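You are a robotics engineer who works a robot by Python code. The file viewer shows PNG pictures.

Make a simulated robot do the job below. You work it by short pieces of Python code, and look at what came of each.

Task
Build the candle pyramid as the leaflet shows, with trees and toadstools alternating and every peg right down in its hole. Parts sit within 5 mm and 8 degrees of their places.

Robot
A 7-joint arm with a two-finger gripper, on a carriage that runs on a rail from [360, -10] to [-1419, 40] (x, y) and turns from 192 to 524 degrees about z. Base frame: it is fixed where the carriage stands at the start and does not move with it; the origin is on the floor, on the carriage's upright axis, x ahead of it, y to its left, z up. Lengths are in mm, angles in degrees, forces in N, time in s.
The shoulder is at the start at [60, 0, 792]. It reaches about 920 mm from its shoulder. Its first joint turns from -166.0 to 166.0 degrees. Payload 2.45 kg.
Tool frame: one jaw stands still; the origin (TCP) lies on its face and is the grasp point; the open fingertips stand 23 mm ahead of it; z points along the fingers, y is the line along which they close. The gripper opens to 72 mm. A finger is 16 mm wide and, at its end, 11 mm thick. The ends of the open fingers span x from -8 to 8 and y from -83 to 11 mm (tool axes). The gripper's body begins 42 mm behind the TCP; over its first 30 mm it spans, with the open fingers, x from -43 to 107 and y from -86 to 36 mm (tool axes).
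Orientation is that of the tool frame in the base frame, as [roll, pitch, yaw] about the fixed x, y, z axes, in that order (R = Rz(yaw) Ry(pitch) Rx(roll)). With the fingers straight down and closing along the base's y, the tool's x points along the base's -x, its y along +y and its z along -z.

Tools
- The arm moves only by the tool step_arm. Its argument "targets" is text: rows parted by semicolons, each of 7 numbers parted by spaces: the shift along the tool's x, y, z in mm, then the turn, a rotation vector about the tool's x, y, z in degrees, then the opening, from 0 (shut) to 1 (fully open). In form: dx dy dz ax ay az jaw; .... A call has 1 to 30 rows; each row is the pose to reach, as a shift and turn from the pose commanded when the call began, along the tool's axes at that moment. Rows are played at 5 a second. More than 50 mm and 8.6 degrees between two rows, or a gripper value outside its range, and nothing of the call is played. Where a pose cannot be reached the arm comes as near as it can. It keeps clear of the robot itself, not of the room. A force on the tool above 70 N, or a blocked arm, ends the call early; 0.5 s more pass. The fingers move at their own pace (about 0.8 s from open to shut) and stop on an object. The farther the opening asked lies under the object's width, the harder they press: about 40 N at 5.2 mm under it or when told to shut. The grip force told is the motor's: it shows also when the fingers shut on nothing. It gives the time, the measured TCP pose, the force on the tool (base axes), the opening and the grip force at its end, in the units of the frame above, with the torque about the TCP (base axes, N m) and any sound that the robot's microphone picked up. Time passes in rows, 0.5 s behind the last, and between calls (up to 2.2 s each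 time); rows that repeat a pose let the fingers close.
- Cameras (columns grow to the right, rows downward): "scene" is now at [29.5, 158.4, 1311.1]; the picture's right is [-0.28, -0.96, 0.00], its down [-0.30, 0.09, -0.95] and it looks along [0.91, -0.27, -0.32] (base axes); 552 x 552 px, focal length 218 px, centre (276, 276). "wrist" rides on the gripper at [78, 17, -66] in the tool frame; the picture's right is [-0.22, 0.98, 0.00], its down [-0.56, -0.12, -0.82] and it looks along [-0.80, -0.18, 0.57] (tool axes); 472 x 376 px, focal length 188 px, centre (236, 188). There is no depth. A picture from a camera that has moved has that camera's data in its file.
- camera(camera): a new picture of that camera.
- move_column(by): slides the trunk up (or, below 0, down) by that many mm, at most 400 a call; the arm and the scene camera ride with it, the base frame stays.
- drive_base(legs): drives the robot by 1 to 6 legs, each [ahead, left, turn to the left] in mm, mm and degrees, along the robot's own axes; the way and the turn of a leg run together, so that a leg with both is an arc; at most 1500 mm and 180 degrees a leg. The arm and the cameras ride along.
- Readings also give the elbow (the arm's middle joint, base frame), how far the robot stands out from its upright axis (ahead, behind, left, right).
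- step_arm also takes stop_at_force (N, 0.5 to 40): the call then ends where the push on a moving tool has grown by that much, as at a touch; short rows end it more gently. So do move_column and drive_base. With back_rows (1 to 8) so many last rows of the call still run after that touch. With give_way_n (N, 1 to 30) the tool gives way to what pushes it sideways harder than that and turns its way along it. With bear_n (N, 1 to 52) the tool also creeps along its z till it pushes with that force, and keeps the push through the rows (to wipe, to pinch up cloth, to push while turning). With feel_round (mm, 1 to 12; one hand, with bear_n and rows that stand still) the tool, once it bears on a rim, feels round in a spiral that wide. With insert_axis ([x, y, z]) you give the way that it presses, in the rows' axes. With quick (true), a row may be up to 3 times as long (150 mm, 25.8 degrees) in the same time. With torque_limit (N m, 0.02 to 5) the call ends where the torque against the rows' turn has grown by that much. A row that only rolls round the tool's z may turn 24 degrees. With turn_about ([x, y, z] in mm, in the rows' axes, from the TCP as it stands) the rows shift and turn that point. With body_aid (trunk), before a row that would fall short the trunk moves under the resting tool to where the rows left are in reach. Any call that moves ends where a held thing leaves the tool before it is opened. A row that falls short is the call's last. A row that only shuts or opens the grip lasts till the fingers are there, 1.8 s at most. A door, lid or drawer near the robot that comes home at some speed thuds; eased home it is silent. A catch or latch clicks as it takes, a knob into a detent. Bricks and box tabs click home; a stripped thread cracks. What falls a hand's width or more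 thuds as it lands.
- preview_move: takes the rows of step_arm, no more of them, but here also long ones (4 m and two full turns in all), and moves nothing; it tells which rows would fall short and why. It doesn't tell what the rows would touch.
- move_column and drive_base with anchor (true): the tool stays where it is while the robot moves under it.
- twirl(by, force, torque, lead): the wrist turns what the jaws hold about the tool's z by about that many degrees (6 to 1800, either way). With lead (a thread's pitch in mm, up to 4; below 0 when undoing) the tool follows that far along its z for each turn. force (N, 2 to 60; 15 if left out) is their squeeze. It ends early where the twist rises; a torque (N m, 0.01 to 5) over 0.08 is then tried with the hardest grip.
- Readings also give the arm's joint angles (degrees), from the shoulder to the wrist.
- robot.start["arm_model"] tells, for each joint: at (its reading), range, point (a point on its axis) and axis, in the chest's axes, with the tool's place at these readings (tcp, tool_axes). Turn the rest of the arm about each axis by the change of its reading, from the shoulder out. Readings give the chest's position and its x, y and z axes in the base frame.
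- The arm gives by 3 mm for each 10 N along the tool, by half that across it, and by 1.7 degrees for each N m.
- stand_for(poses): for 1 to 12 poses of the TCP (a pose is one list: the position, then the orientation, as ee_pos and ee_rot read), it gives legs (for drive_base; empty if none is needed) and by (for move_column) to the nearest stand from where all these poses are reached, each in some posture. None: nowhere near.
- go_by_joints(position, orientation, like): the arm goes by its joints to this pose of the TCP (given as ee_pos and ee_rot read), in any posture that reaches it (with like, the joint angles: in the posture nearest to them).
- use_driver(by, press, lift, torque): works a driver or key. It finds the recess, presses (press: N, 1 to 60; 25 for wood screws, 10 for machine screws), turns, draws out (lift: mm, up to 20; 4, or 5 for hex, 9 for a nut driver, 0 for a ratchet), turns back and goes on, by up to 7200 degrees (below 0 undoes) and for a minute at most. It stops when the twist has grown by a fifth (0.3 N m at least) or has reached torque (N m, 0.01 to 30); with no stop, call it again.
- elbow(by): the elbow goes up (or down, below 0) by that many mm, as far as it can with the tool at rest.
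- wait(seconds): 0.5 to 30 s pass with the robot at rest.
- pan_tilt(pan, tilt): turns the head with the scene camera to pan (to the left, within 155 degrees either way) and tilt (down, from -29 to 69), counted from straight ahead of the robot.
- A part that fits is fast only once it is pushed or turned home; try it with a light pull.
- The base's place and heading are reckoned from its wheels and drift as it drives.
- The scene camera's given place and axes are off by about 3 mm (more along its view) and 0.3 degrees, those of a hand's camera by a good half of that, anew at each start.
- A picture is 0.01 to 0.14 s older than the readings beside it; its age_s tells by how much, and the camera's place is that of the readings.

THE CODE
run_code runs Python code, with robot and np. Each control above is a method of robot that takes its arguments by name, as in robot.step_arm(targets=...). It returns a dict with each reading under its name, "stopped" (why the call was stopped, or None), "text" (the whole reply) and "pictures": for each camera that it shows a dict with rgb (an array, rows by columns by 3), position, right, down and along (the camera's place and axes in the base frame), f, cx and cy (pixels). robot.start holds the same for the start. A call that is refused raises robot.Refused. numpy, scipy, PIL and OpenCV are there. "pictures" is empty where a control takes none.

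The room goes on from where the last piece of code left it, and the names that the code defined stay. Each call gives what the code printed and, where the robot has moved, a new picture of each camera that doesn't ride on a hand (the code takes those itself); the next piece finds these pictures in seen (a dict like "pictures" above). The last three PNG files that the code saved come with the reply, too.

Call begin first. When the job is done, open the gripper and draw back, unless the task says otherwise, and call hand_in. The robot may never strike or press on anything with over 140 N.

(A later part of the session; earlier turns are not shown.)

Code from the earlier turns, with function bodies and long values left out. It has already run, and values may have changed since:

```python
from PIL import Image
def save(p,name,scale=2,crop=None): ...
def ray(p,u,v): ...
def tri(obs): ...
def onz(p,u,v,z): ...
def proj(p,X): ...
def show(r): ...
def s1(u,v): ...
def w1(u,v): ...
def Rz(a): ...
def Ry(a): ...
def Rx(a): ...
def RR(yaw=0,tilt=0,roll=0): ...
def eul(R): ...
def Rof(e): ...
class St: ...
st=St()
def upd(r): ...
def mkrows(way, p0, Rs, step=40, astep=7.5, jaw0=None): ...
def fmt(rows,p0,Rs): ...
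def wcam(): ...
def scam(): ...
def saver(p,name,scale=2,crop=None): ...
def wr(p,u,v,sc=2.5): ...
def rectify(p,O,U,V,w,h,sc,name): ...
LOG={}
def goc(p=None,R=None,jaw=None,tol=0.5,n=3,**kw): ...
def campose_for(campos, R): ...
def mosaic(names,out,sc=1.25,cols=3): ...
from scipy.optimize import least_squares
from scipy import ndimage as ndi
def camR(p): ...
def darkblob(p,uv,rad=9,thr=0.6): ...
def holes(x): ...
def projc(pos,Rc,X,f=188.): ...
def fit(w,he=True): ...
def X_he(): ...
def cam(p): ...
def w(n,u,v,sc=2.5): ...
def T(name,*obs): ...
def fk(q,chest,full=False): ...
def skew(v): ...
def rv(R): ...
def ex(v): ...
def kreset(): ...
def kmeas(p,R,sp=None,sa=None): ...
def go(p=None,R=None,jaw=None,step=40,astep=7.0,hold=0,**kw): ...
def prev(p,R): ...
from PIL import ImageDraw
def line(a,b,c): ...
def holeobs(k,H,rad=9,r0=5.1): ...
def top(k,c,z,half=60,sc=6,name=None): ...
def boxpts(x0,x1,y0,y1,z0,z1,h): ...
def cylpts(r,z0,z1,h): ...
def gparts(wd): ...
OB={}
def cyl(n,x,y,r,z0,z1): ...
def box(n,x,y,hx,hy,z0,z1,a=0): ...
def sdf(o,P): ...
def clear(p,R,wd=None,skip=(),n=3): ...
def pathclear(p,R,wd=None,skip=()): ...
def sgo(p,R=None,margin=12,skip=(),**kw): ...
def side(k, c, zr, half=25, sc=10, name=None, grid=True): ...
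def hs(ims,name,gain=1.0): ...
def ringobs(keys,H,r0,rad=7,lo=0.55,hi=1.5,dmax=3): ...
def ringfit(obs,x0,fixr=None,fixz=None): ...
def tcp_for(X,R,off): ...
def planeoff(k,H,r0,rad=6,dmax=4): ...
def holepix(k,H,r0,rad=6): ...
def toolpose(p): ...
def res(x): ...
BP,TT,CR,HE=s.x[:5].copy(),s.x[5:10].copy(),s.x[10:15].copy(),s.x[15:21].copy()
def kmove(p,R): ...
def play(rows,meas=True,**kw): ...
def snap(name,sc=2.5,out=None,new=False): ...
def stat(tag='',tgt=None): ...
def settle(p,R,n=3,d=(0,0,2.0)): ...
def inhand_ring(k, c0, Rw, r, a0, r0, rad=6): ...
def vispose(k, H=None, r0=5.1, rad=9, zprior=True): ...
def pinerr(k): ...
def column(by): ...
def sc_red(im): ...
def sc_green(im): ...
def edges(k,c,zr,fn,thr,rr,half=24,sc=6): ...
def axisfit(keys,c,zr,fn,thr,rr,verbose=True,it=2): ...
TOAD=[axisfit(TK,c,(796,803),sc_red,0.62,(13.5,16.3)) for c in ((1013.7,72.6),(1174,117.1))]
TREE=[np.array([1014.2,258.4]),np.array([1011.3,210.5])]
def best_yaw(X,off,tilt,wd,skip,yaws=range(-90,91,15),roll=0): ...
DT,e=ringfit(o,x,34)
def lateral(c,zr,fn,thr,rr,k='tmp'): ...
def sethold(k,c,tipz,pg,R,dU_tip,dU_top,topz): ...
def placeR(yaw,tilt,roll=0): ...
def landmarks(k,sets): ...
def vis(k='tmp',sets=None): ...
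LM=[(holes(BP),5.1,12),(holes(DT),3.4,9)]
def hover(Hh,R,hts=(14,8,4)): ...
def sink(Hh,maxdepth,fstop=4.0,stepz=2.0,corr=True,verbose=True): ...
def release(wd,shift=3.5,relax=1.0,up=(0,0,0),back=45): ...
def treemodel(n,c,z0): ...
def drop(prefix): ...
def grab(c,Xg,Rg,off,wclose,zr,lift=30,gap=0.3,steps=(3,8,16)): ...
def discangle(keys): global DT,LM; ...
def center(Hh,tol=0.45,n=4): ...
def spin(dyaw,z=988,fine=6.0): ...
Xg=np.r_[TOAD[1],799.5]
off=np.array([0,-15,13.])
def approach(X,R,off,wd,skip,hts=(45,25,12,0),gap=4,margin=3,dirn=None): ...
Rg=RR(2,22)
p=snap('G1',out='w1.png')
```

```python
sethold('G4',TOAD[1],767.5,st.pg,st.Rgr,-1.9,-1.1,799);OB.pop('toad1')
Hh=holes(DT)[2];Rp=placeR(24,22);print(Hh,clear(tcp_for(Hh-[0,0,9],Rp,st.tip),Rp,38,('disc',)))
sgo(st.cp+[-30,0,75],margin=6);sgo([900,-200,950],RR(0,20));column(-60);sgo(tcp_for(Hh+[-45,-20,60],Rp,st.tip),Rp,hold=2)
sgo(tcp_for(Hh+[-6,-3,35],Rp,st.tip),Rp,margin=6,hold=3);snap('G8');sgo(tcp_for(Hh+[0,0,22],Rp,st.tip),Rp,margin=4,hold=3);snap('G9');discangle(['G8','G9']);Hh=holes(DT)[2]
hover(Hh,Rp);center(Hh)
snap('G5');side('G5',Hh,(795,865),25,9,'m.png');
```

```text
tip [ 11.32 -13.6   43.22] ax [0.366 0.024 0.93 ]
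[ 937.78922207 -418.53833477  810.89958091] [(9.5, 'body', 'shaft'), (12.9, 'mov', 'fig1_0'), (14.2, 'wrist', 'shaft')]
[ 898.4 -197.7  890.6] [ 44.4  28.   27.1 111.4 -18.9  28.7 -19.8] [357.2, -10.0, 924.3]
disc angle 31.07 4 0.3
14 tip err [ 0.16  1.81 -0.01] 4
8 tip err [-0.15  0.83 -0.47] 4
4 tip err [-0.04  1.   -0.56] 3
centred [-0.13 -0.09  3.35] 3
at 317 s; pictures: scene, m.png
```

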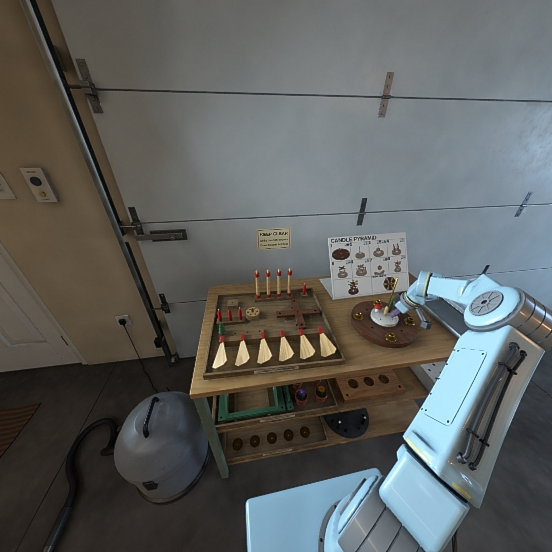

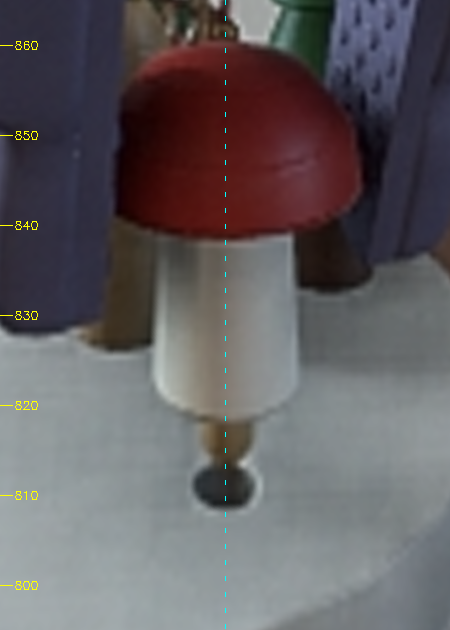

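```python
d=sink(Hh,13,3.0)
snap('G6');a=side('G6',Hh,(795,865),25,8)
if d[2]<-8.8:
    release(38);snap('G7',out='w1.png');cyl('fig2',*Hh[:2],15,810,847)
hs([a],'m.png')
```

```text
[ 0.8 -0.2  1.1] 4 F [ 0.9 -0.2 -0.3] M [ 0.01 -0.03  0.02]
[ 0.8 -0.2 -0.7] 4 F [0.4 0.  0.6] M [-0.01 -0.01  0.  ]
[-0.5 -0.9 -2.6] 3 F [ 0.5 -0.2 -0.2] M [-0.02 -0.03  0.  ]
[-0.1 -0.7 -4.6] 3 F [0.9 1.4 0.3] M [ 0.03 -0.01  0.04]
[ 0.3 -1.1 -7.2] 3 F [1.6 0.9 1. ] M [ 0.03 -0.02  0.01]
[ 0.4 -1.3 -9.1] 3 F [ 0.7  0.3 -0.1] M [ 0.02 -0.02 -0.01]
[ -0.5  -0.9 -10.4] 3 F [0.7 0.2 0.9] M [-0.01 -0.09  0.01]
[ -0.6  -1.2 -10.6] 3 F [-1.3  0.5  6.1] M [-0.02 -0.08  0.01]
at 329 s; pictures: scene, w1.png, m.png
```

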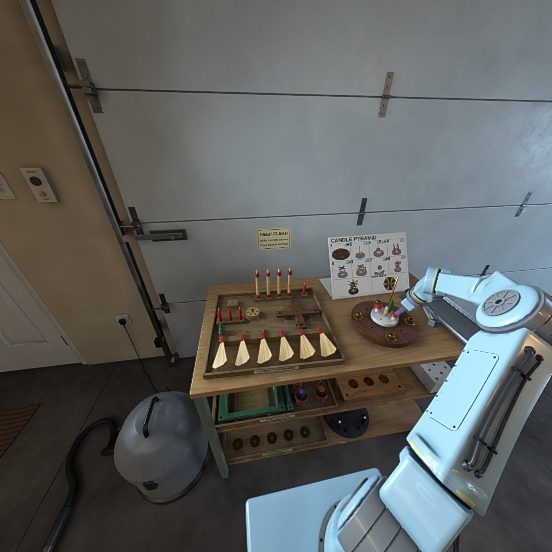

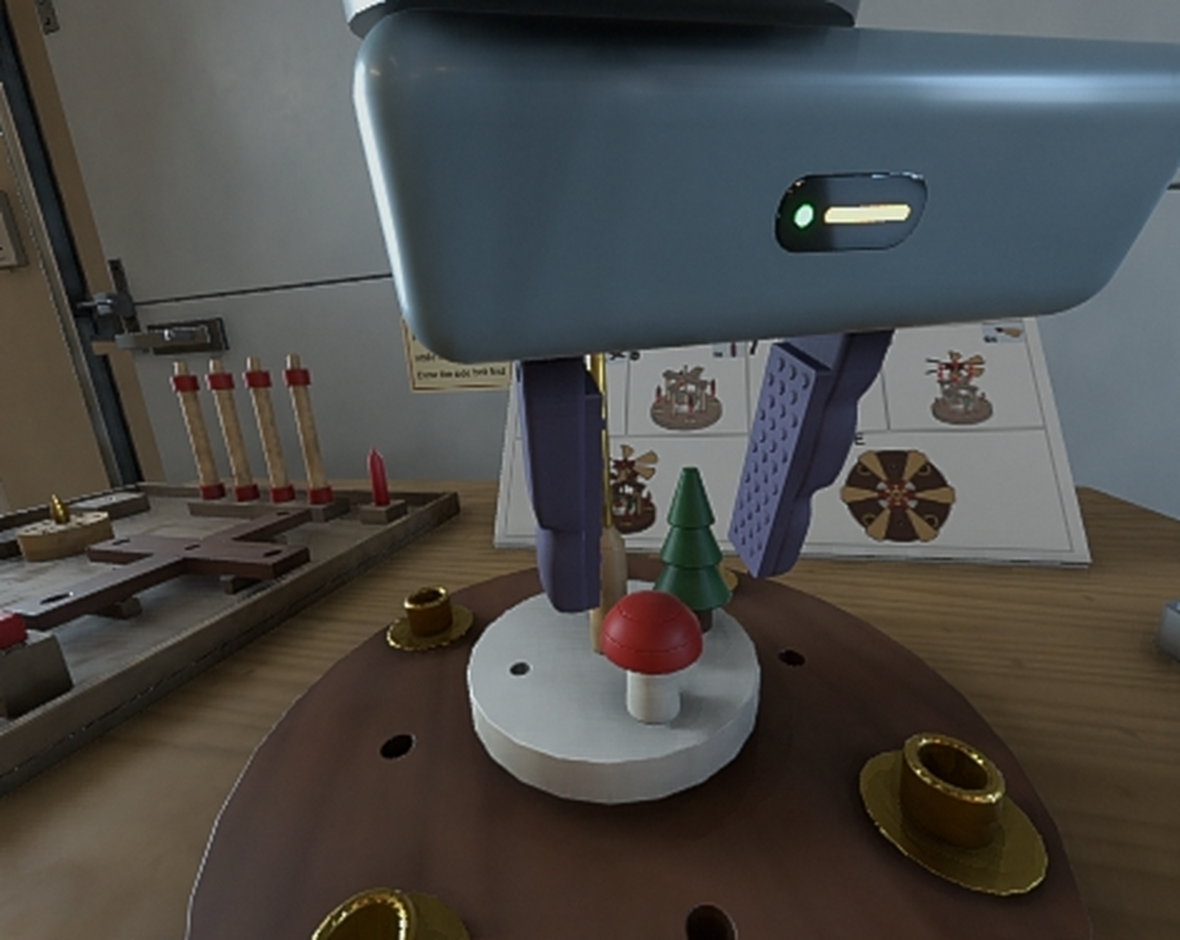

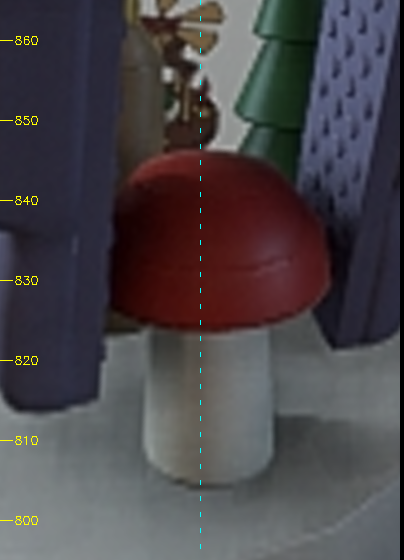

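```python
discangle(['G7'])
sgo(st.cp+[-50,-10,50],margin=6);sgo([900,-200,940],RR(0,20));sgo([990,240,930],RR(-25,20))
drop('tree0')
Rg=RR(-28,20);Xg=np.r_[TREE[0],792.5];off=np.array([2,-15,16.])
approach(Xg,Rg,off,38,(),hts=(60,35,15,6,0),gap=3,margin=2.5)
grab(TREE[0],Xg,Rg,off,25.0,(760,850),gap=0.5)
```

```text
disc angle 31.74 1 0.19
clear at grasp [(3.6, 'mov', 'frack'), (4.5, 'fix', 'frack'), (13.0, 'mov', 'bblk0')]
at grasp cmd [1020.1  276.   808. ] meas-cmd [ 1.4  0.1 -0.4] [-0.01  0.09  0.07] F [0.5 0.  0. ] M [-0.03 -0.02  0.03] w 37.6 g 0.1
 cmd [1018.3  274.1  808.4] meas-cmd [0.  0.8 0.6] [-0.05  0.06  0.02] F [-0.1  0.1  0.2] M [0.01 0.01 0.02] w 37.6 g 0.2
shut cmd [1018.3  274.1  808.4] meas-cmd [-0.3 -1.4  0.4] [ 0.1  -0.23 -0.05] F [-1.  -2.8 -0.1] M [-0.06  0.07 -0.02] w 28.1 g 25.3
up cmd [1018.7  274.4  838.5] meas-cmd [0.7 0.7 0. ] [ 0.05 -0.12 -0.01] F [-0.4 -1.3  0.4] M [ 0.01 -0.01  0.03] w 28.1 g 25.9
at 349 s; pictures: scene, m.png
```

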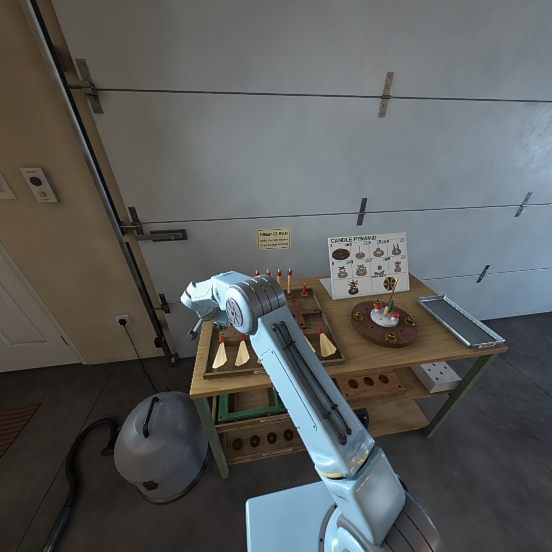

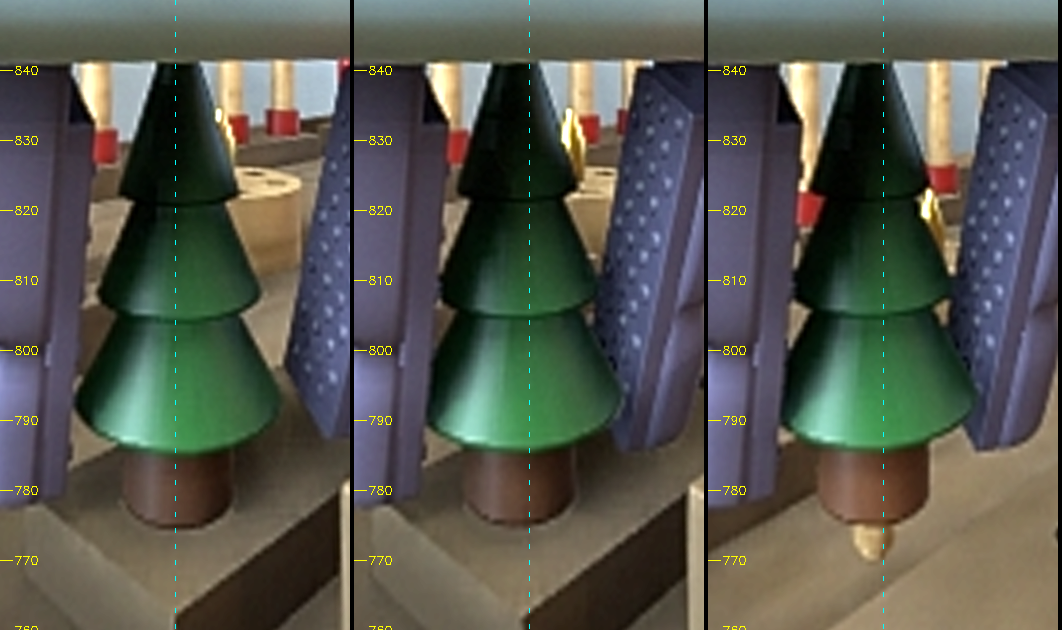

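```python
sethold('G4',TREE[0],770.2,st.pg,st.Rgr,-1.4,-1.5,823)
Hh=holes(DT)[3];Rp=placeR(-58,20);print(Hh,clear(tcp_for(Hh-[0,0,9],Rp,st.tip),Rp,38,('disc',)))
sgo(st.cp+[0,0,80],margin=2);sgo([920,-150,940],RR(-40,20));sgo(tcp_for(Hh+[-25,45,60],Rp,st.tip),Rp,hold=2)
sgo(tcp_for(Hh+[-3,6,35],Rp,st.tip),Rp,margin=6,hold=3);snap('G8');sgo(tcp_for(Hh+[0,0,22],Rp,st.tip),Rp,margin=4,hold=3);snap('G9');discangle(['G7','G8','G9']);Hh=holes(DT)[3]
hover(Hh,Rp);center(Hh)
snap('G5');a=side('G5',Hh,(795,865),25,8)
d=sink(Hh,13,3.0)
snap('G6');b=side('G6',Hh,(795,865),25,8)
if d[2]<-8.8:
    release(37,3.0,back=55);snap('G7',out='w1.png');treemodel('fig3',Hh,810.9)
hs([a,b],'m.png')
```

```text
tip [  9.14 -14.44  37.38] ax [ 0.342 -0.001  0.94 ]
[ 949.02829882 -372.08064069  810.89958091] [(7.2, 'body', 'shaft'), (7.3, 'mov', 'fig2'), (9.7, 'wrist', 'shaft')]
disc angle 32.12 4 1.53
14 tip err [ 0.15 -0.18 -1.2 ] 3
8 tip err [-0.92 -0.23 -1.2 ] 2
4 tip err [ 0.15  0.8  -0.33] 3
centred [ 0.23 -0.08  3.44] 2
[-0.1 -0.   1.6] 3 F [-0.4  0.5 -0.5] M [0.02 0.01 0.  ]
[ 0.1 -0.1 -0.7] 2 F [-0.1  0.3 -0.3] M [ 0.01  0.02 -0.05]
[-0.6  1.5 -2.1] 2 F [ 0.3 -0.2  0.9] M [0.   0.   0.01]
[-0.7  1.4 -2.6] 2 F [-0.4  0.6  2.7] M [-0.04  0.03  0.02]
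[-0.6  2.  -2.5] 2 F [-0.6  0.4  6.6] M [-0.01  0.09  0.02]
at 364 s; pictures: scene, m.png
```

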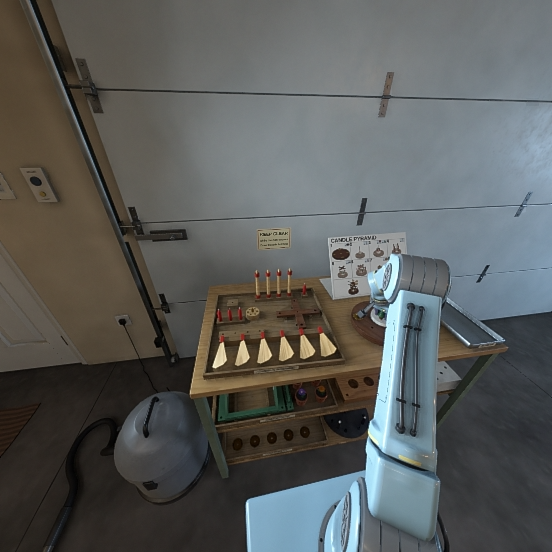

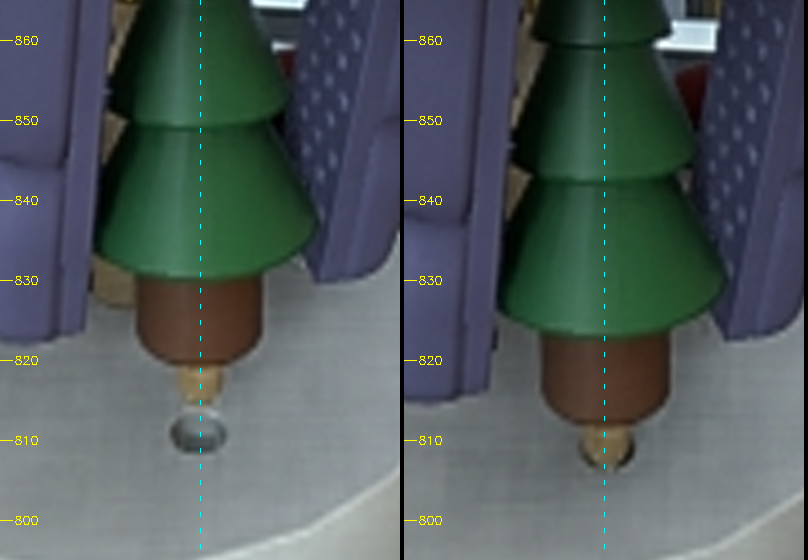

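```python
go(st.cp+[0,0,6],hold=2,meas=False);go(st.cp+[0,0,8],hold=3,meas=False)
tip,n=vis('G5');print((tip-Hh).round(2),n,(st.mp+st.mR@st.tip-Hh).round(2))
def overlay(k,name,pts,sc=4,crop=None):
    p=LOG[k];im=Image.fromarray(np.asarray(p['rgb']).astype(np.uint8)).resize((472*sc,376*sc),Image.BICUBIC);dr=ImageDraw.Draw(im);c=cam(k)
    for X,r in pts:
        u=[tuple(proj(c,np.array(X)+r*np.array([np.cos(a),np.sin(a),0]))*sc) for a in np.linspace(0,2*np.pi,40)]
        dr.line(u,fill=(0,255,0))
    if crop: im=im.crop([x*sc for x in crop])
    im.rotate(180).save(name)
overlay('G5','w1.png',[(h,5.1) for h in holes(BP)]+[(h,3.4) for h in holes(DT)]+[(np.r_[DT[:3]],50),(tip,2.8)],4,(90,0,380,230))
print([(o[1],round(o[3],2)) for o in ringobs(['G5'],holes(BP),5.1,12,0.3,2,5)],[(o[1],round(o[3],2)) for o in ringobs(['G5'],holes(DT),3.4,9,0.3,2,5)])
side('G5',Hh,(795,865),25,9,'m.png');
```

```text
[-0.15  0.18  6.89] 3 [-0.77  0.71  6.81]
[(0, np.float64(0.9)), (2, np.float64(1.09))] [(3, np.float64(0.77))]
at 366 s; pictures: scene, w1.png, m.png
```

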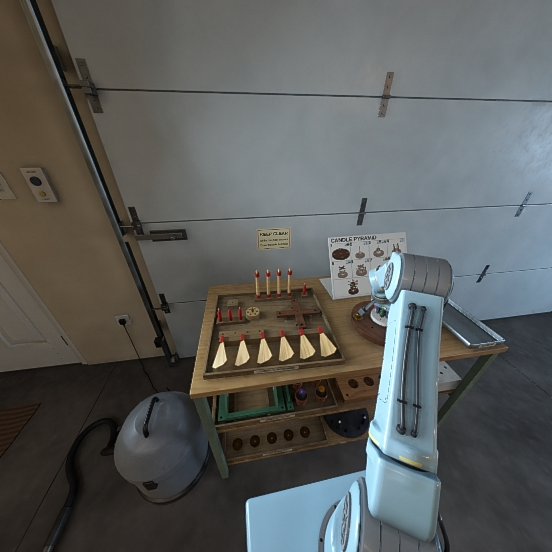

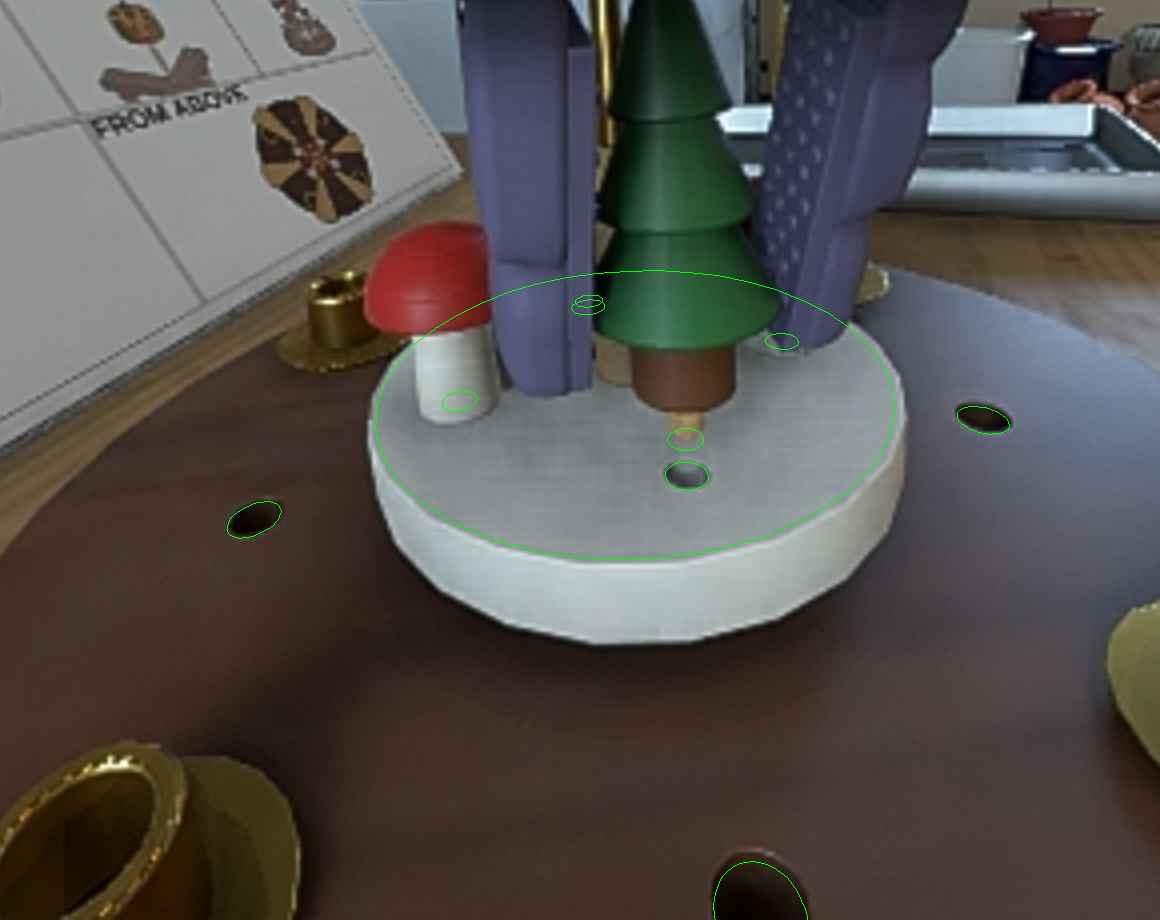

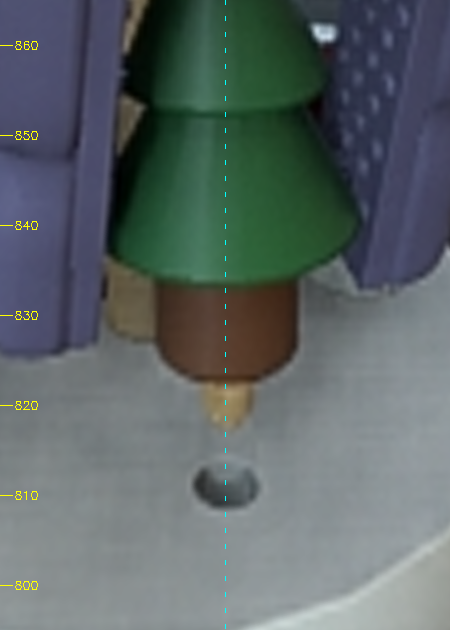

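```python
def circ_edges(p,c,X,r,n=28,srch=2.5,dark_in=True):
    g=np.asarray(p['rgb']).astype(float).mean(-1)
    a=np.linspace(0,2*np.pi,n,endpoint=False);P=np.array(X)+r*np.stack([np.cos(a),np.sin(a),0*a],1)
    Rc=np.array([c['right'],c['down'],c['along']]).T
    if ((P-c['position'])@c['along']).min()<15: return []
    uv=projc(c['position'],Rc,P);tg=np.roll(uv,-1,0)-np.roll(uv,1,0);nr=np.stack([tg[:,1],-tg[:,0]],1);nr/=np.linalg.norm(nr,axis=1)[:,None]
    if np.mean(np.sum(nr*(uv-uv.mean(0)),1))<0: nr=-nr
    s=np.arange(-srch-1,srch+1.01,0.25);out=[]
    for i in range(n):
        q=uv[i]+s[:,None]*nr[i]
        if q.min()<1 or q[:,0].max()>470 or q[:,1].max()>374: continue
        v=ndi.map_coordinates(g,[q[:,1]-0.5,q[:,0]-0.5],order=1)
        d=(v[4:]-v[:-4])/(v.max()+8)*(1 if dark_in else -1);k=int(np.argmax(d))
        if k<2 or k>len(d)-3 or d[k]<0.09: continue
        wv=np.clip(d[k-2:k+3],0,None)**2;off=(s[2:-2][k-2:k+3]*wv).sum()/wv.sum()
        out.append((P[i],uv[i]+off*nr[i],nr[i]))
    return out
def landmarks(k,sets,verbose=False):
    p=LOG[k];p.pop('fix',None);pos,R=toolpose(p);t,Rc=X_he();x=np.zeros(6);cnt=0
    for srch in (4,2,1.5):
        p['fix']=(pos+x[:3],ex(np.radians(x[3:]))@R);c=cam(k);E=[];cnt=0
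        for H,r0,rad in sets:
            for X in H:
                e=circ_edges(p,c,X,r0,srch=srch)
                if len(e)<17: continue
                # the edge points must form the expected ellipse after a shift
                Pp=np.array([a[0] for a in e]);U=np.array([a[1] for a in e]);N=np.array([a[2] for a in e])
                d=np.sum((U-projc(c['position'],np.array([c['right'],c['down'],c['along']]).T,Pp))*N,1)
                A=np.c_[N,np.ones(len(N))];s=least_squares(lambda z:A@z-d,np.zeros(3),loss='soft_l1',f_scale=0.3)
                inl=np.abs(s.fun)<0.55
                if inl.sum()<16 or abs(s.x[2])>0.8: continue
                E.append((np.array(X),proj(c,X)+s.x[:2]));cnt+=1
                if verbose and srch==1.5: print(np.round(X),s.x.round(2),inl.sum())
        if not E: p.pop('fix');return pos,R,0
        def f(x):
            Rn=ex(np.radians(x[3:]))@R;pn=pos+x[:3]
            return np.r_[np.concatenate([(projc(pn+Rn@t,Rn@Rc,X)-uv)/0.2 for X,uv in E]),x[:3]/0.5,x[3:]/0.04]
        x=least_squares(f,x,loss='soft_l1',f_scale=2).x
    p['fix']=(pos+x[:3],ex(np.radians(x[3:]))@R)
    return p['fix'][0],p['fix'][1],cnt
for k in ('G5','G6','G8','G9'):
    pos,R,n=landmarks(k,LM,True);print(k,(pos+R@st.tip-Hh).round(2),n,(pos-toolpose(LOG[k])[0]).round(2))
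hs([side(k,Hh,(798,830),14,16) for k in ('G5','G6')],'m.png',1.2)
```

```text
[1037. -367.  788.] [-0.12  0.06  0.02] 28
[ 897. -435.  788.] [-0.14  0.3   0.24] 28
[ 949. -372.  811.] [ 0.12 -0.32  0.15] 25
G5 [-0.12  0.86  6.93] 3 [0.64 0.14 0.12]
[1037. -367.  788.] [-0.17 -0.13  0.03] 28
[ 897. -435.  788.] [-0.14  0.25  0.22] 28
[ 933. -331.  788.] [ 0.19 -0.01  0.65] 27
G6 [-0.84  2.56 -2.39] 3 [-0.42  0.6  -0.33]
[1037. -367.  788.] [-0.19  0.05  0.1 ] 28
[ 897. -435.  788.] [-0.16  0.18  0.26] 28
[ 949. -372.  811.] [ 0.24 -0.14 -0.  ] 28
G8 [-2.51  6.32 32.32] 3 [0.41 0.33 0.03]
[1037. -367.  788.] [-0.13 -0.08  0.01] 27
[ 897. -435.  788.] [-0.2   0.23  0.24] 28
[ 949. -372.  811.] [ 0.27 -0.09  0.02] 28
G9 [ 1.12  0.47 21.15] 3 [ 0.05 -0.13 -0.02]
at 366 s; pictures: m.png
```

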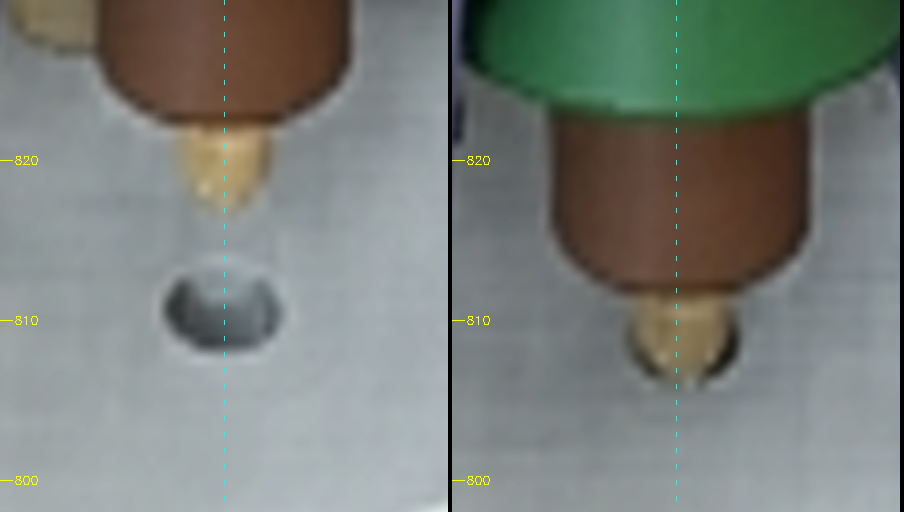

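```python
discangle(['G5']) if False else None
u=(np.r_[BP[:2],0]-np.r_[Hh[:2],0]);u/=np.linalg.norm(u)
Ha=Hh+0.4*u
go(st.cp+[0,0,-3.5],hold=3,meas=False);center(Ha)
snap('G5');a=side('G5',Hh,(795,845),20,10)
d=sink(Ha,13,2.5,stepz=1.5)
snap('G6');b=side('G6',Hh,(795,845),20,10)
hs([a,b],'m.png')
```

```text
centred [-0.56  0.46  3.87] 4
[-0.6  0.5  2.9] 4 F [ 0.3  0.1 -0.2] M [ 0.   -0.02  0.01]
[0.6 0.2 1.5] 4 F [-0.1 -0.3  0.1] M [ 0.02 -0.02  0.01]
[ 0.3 -0.8 -0.6] 4 F [ 0.7 -0.1 -0.3] M [ 0.03 -0.01  0.01]
[-0.5  0.4 -1.6] 4 F [-0.7 -0.8 -0.2] M [ 0.03 -0.02 -0.03]
[ 0.4  0.2 -3.8] 4 F [ 0.1 -0.2  1. ] M [-0.04  0.03  0.02]
[ 0.4  0.1 -5.3] 3 F [ 0.2 -0.9 -0.1] M [ 0.    0.03 -0.02]
[ 0.4  0.3 -7.2] 3 F [ 0.2  0.1 -0.5] M [ 0.01 -0.02  0.01]
[ 0.4  0.2 -8.5] 3 F [ 0.1 -0.2 -0.9] M [-0.02  0.02  0.02]
[ 0.4  0.2 -9.5] 3 F [-0.3  0.1 -0.4] M [0.   0.03 0.  ]
[  0.4   0.2 -10.2] 3 F [-0.2 -0.3  0. ] M [-0.01  0.   -0.01]
[  0.3   0.4 -10.7] 3 F [-0.8  0.8  4.5] M [-0.04 -0.01  0.02]
at 380 s; pictures: scene, m.png
```

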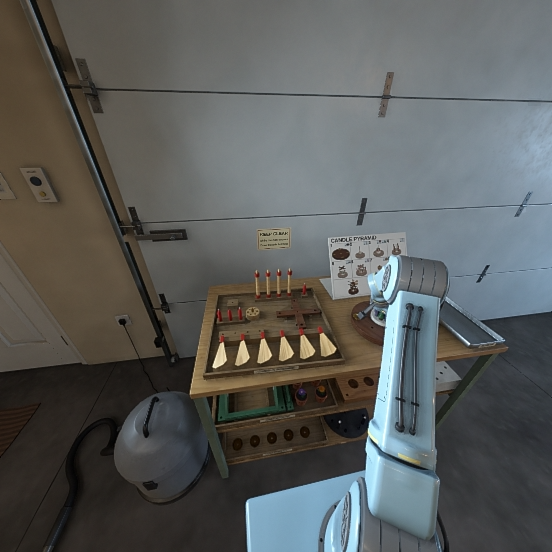

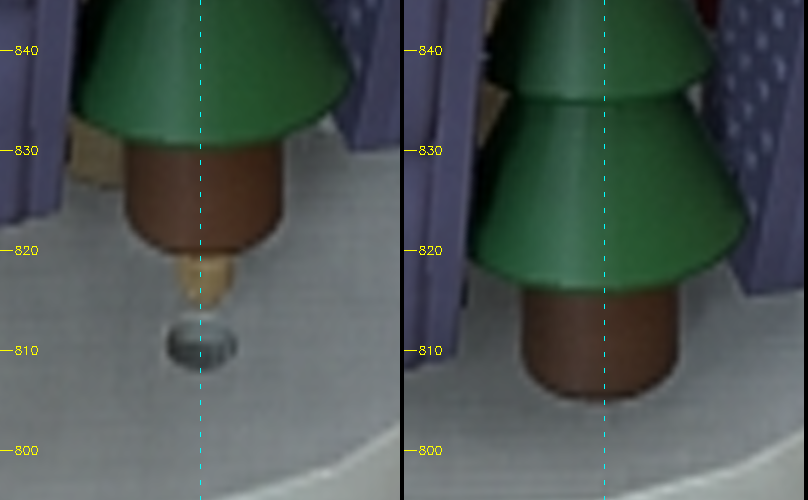

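```python
release(37,3.0,back=55);snap('G7');treemodel('fig3',Hh,810.9)
sgo(st.cp+[-20,35,10],margin=5);sgo([868,-352,858],RR(-14,25),margin=10,jaw=1.0);go(st.cp+[0,0,-2],hold=3);snap('K1',out='w1.png')
sgo([880,-250,960],RR(-10,20))
PK=['T1','T4','T5','T6','U1','U2','U3','V1','V3','V5','E0','E15','F1','F2','F3','F4','HB1','V7','V9','S1','G5']
PIL=[]
for c in [(1219.8,95.5),(1216,46.5),(1212,-2),(1208,-51)]:
    a=axisfit(PK,c,(908,915),sc_red,0.7,(9,12.2));b=axisfit(PK,c,(786,792),sc_red,0.7,(9,12.2));PIL.append((a,b))
hs([side(k,PIL[0][0],(765,945),20,5) for k in ('U2','T5','U3','F4')],'m.png',1.3)
```

```text
[1219.28   95.58] sd [0.26 0.27] [('T1', 9.5, 0.3), ('T5', 9.8, -0.2), ('T6', 9.3, 0.6), ('U1', 10.0, -0.1), ('U2', 9.8, -0.1), ('U3', 10.8, 0.0), ('V1', 10.6, 0.1), ('V5', 10.7, 0.6), ('E0', 10.6, -0.1), ('E15', 10.6, -0.2), ('S1', 9.1, -1.1)]
[1219.63   95.47] sd [0.5  0.25] [('T1', 10.1, 0.0), ('T4', 10.4, 0.2), ('T5', 10.3, -0.1), ('T6', 9.8, 0.1), ('U1', 10.6, 0.4), ('U2', 10.5, 0.3), ('U3', 10.5, -0.1), ('F1', 10.0, 0.4), ('F4', 10.3, 0.1), ('HB1', 10.0, -6.1), ('V9', 9.3, -0.1)]
[1216.13   47.12] sd [0.36 1.07] [('U2', 9.2, -0.2), ('V1', 10.5, 0.2), ('E0', 10.4, 0.1), ('S1', 9.1, 0.4)]
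[1216.07   45.82] sd [0.48 0.3 ] [('T4', 10.7, 0.0), ('T5', 10.8, -0.4), ('T6', 10.3, 0.4), ('U1', 10.7, 0.2), ('U2', 10.4, 0.1), ('F2', 10.6, -0.3), ('F3', 10.4, -0.1), ('F4', 10.6, 0.2), ('V9', 9.5, 0.3), ('S1', 9.0, -0.3)]
[1212.87   -3.79] sd [0.7 0.8] [('U1', 10.1, 0.0), ('S1', 9.1, 0.0)]
[1213.57   -3.64] sd [0.61 0.5 ] [('T4', 10.9, 0.6), ('U1', 10.5, 0.8), ('F2', 10.7, -0.0), ('F3', 10.5, -0.2), ('HB1', 10.4, -0.7), ('V9', 9.7, 0.2), ('S1', 9.2, -0.3)]
[1208.61  -54.54] sd [4.91 1.08] [('T6', 9.2, 0.0)]
[1210.66  -53.7 ] sd [0.5  0.42] [('T4', 10.5, 0.1), ('T5', 10.7, -0.1), ('U1', 10.6, 0.8), ('F1', 10.8, 0.4), ('HB1', 10.2, -0.8), ('V7', 10.0, -0.4), ('V9', 10.0, 0.1), ('S1', 9.7, 0.0)]
at 391 s; pictures: scene, w1.png, m.png
```

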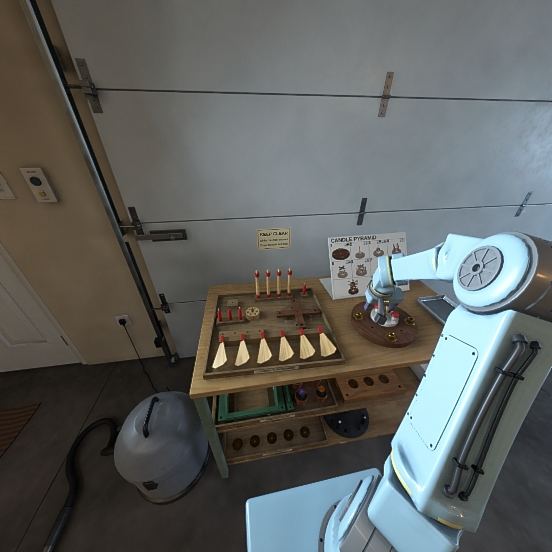

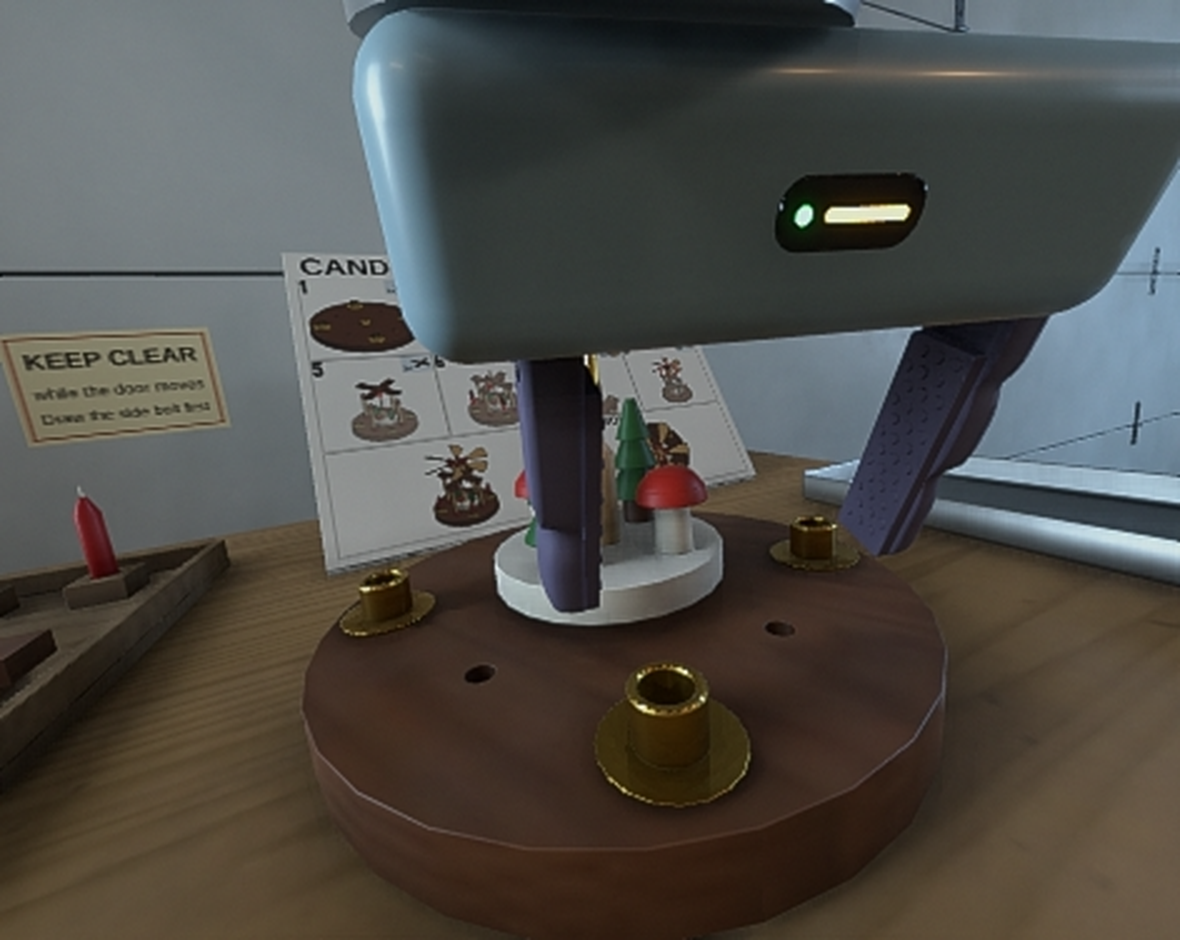

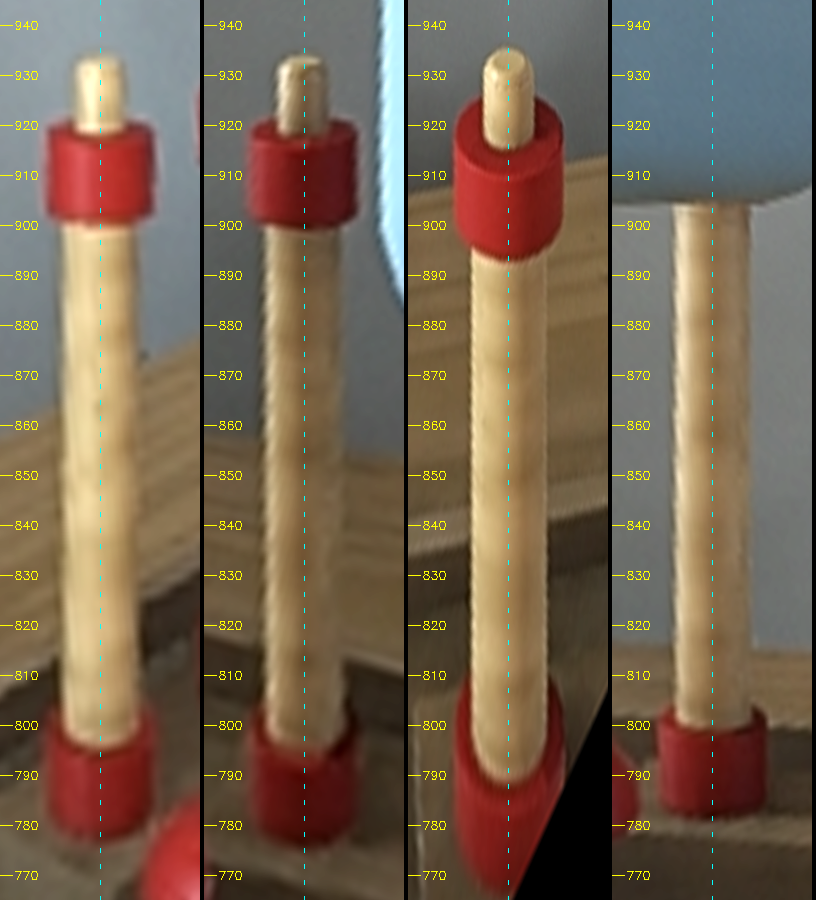

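```python
PIL=[np.array([1219.4,95.6])+j*np.array([-3.02,-49.76]) for j in range(4)]
def pilmodel(n,c,z0):
    cyl(n+'_s',c[0],c[1],8,z0,z0+120);cyl(n+'_c',c[0],c[1],11,z0+116,z0+135);cyl(n+'_p',c[0],c[1],5,z0+135,z0+149.5);cyl(n+'_f',c[0],c[1],11,z0,z0+16)
drop('pil')
for j in range(4): pilmodel('pil%d'%j,PIL[j],784.5)
sgo([950,-100,980],RR(0,25));column(70);print(st.r['elbow'])
r=upd(robot.elbow(by=100));kreset();print(st.q,st.r['elbow'])
sgo([1130,-45,1010],RR(0,32))
Rg=RR(0,32);off=np.array([0,-11,8.])
j=3;Xg=np.r_[PIL[j],910];drop('pil%d'%j)
approach(Xg,Rg,off,32,(),hts=(50,30,14,0),gap=4,margin=3)
p=snap('G1',out='w1.png');p['fix']=(st.cp.copy(),st.cR.copy());print(st.q)
side('G1',PIL[j],(820,945),25,7,'m.png');
```

```text
[ 949.8 -100.2 1050.8] [ 39.7  23.2  38.1 103.7 -30.4  39.2  -2.8] [358.0, -10.0, 990.2]
[576.8, -112.7, 1352.0]
[ 31.3  21.4  26.5 103.9 -20.5  37.3 -10.2] [579.3, -89.7, 1357.4]
clear at grasp [(8.8, 'fix', 'pil2_c'), (14.5, 'fix', 'pil2_s'), (14.8, 'fix', 'pil2_p')]
at grasp cmd [1206.4  -38.7  916.5] meas-cmd [ 0.5 -0.1 -0.4] [ 0.12  0.02 -0.08] F [0.1 0.6 0.1] M [ 0.    0.   -0.01] w 32.1 g 0.0
[  7.8  63.   15.7  48.2 -30.   44.7  -4.9]
at 404 s; pictures: scene, w1.png, m.png
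```

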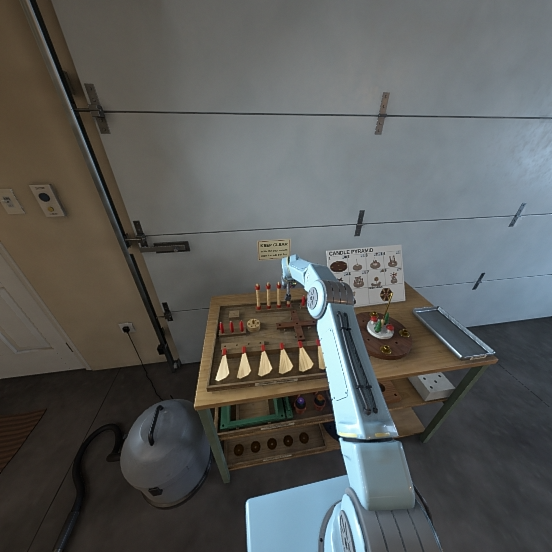

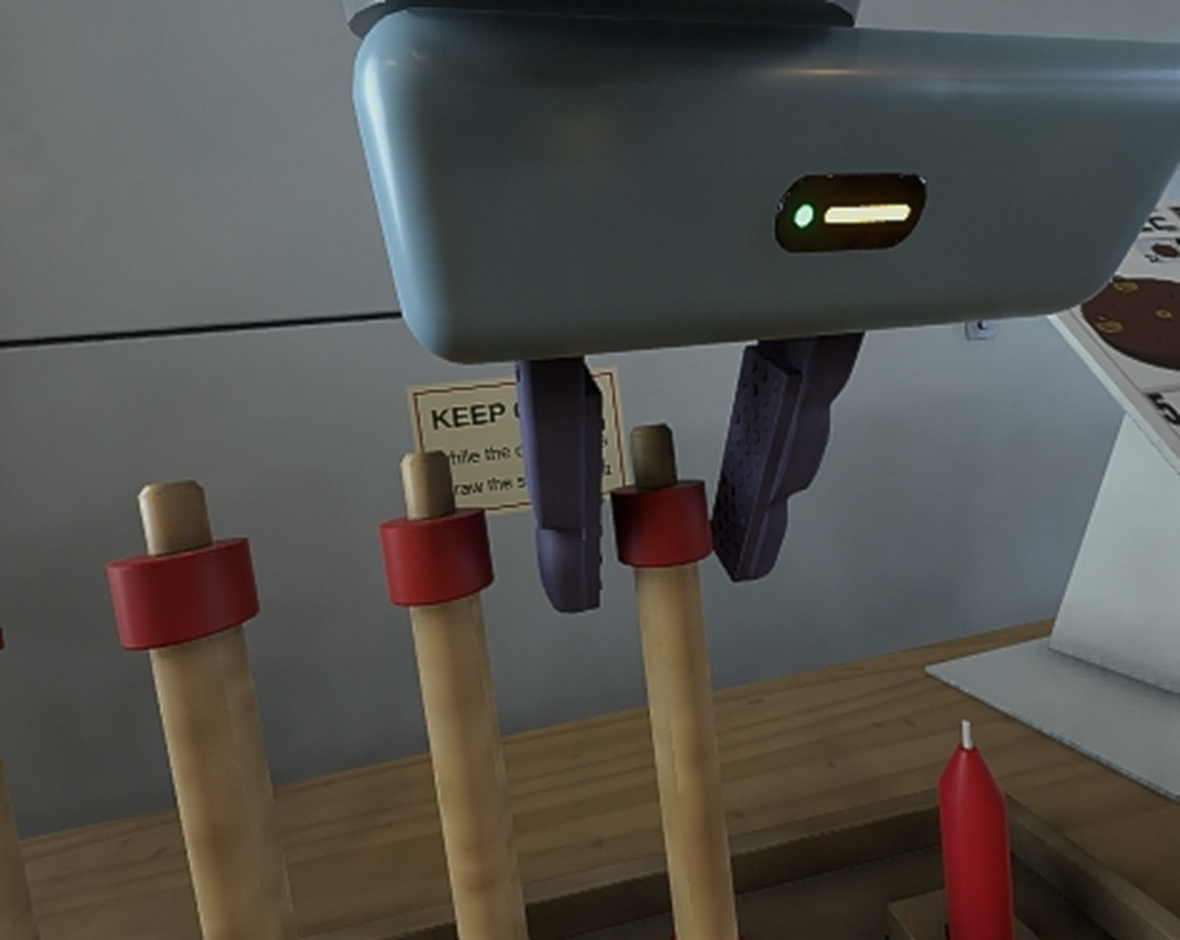

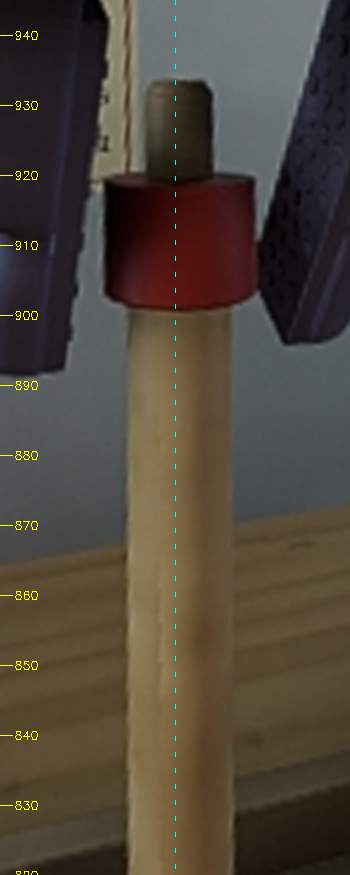

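```python
def cyl_edges(k,c,zr,r,srch=3.0,sc=6):
    half=r+srch+3;im=side(k,c,zr,half,sc,grid=False).astype(float)
    valid=(im.sum(-1)>0).all(1)
    im=ndi.gaussian_filter(im,(sc*1.5,1.2,0));g=np.linalg.norm(np.gradient(im,axis=1),axis=-1)
    xs=np.arange(im.shape[1])/sc-half;out=[]
    for y in range(2*sc,im.shape[0]-2*sc,sc*2):
        if not valid[max(0,y-4*sc):y+4*sc].all(): continue
        best=None
        ds=np.arange(-srch,srch,0.05);rs=np.arange(r-0.5,r+0.51,0.1)
        L=np.interp(ds[:,None]-rs[None],xs,g[y]);Rr=np.interp(ds[:,None]+rs[None],xs,g[y]);S=np.sqrt(L*Rr)
        i,jj=np.unravel_index(S.argmax(),S.shape);out.append((zr[1]-y/sc,ds[i],rs[jj],S.max()))
    return np.array(out)
def linefit(e,z0):
    s=least_squares(lambda x:x[0]+x[1]*(e[:,0]-z0)-e[:,1],[np.median(e[:,1]),0],loss='cauchy',f_scale=0.15);return s.x,np.median(np.abs(s.fun)),np.median(e[:,2])
def grab_cyl(c,Xg,Rg,off,wclose,r,zr,zshow,lift=30):
    p=snap('G1');p['fix']=(st.cp.copy(),st.cR.copy());x,e,rr=linefit(cyl_edges('G1',c,zr,r),Xg[2]);print('before',x.round(3),e.round(2),rr)
    gap=float(np.clip(-x[0]-0.3,-1.8,1.8))
    go(tcp_for(Xg,Rg,off-np.array([0,gap,0])),Rg,hold=3,meas=False)
    p=snap('G2');p['fix']=(st.cp.copy(),st.cR.copy());x,e,rr=linefit(cyl_edges('G2',c,zr,r),Xg[2]);print('near',x.round(3),'in tool y',round((st.cR.T@(Xg-st.cp))[1]-x[0],2))
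    pg=st.cp.copy();R=st.cR.copy()
    go(jaw=wclose/71.8,hold=4,meas=False);stat('shut')
    p=snap('G3');p['fix']=(pg.copy(),R);b=side('G3',c,zshow,20,6)
    for dz in (4,10,18,lift):
        rr_=go(pg+[0,0,dz],step=6,hold=2,stop_at_force=8)
        if rr_['stopped'] or np.linalg.norm(st.F)>4: print('!!',dz,st.F)
        if rr_['stopped']: break
    stat('up');p=snap('G4');p['fix']=(pg.copy(),R);cc=side('G4',c,zshow,20,6)
    x,e,rr=linefit(cyl_edges('G4',c,zr,r),Xg[2]);print('held',x.round(4),e.round(2),rr)
    hs([b,cc],'m.png',1.5);st.pg=pg;st.Rgr=R;return x
x=grab_cyl(PIL[j],Xg,Rg,off,14,7.7,(810,895),(800,940))
sethold('G4',PIL[j],770,st.pg,st.Rgr,x[0]+x[1]*(770-910),x[0],910)
```

```text
before [ 0.542 -0.003] 0.04 7.499999999999999
near [ 1.288 -0.005] in tool y -11.45
shut cmd [1206.1  -43.5  916.8] meas-cmd [-1.7  1.1  0.8] [ 0.1   0.03 -0.14] F [-0.1  0.3 -0.6] M [-0.02 -0.03 -0.01] w 20.7 g 39.2
up cmd [1206.   -43.3  947.4] meas-cmd [-0.3  0.4  1.1] [-0.01  0.05 -0.09] F [ 1.2 -0.7 -0.9] M [-0.01 -0.03 -0.01] w 20.7 g 38.2
held [-0.1712 -0.0084] 0.05 7.3999999999999995
tip [ 74.41 -11.12 126.59] ax [ 0.532 -0.008  0.847]
at 410 s; pictures: scene, m.png
```

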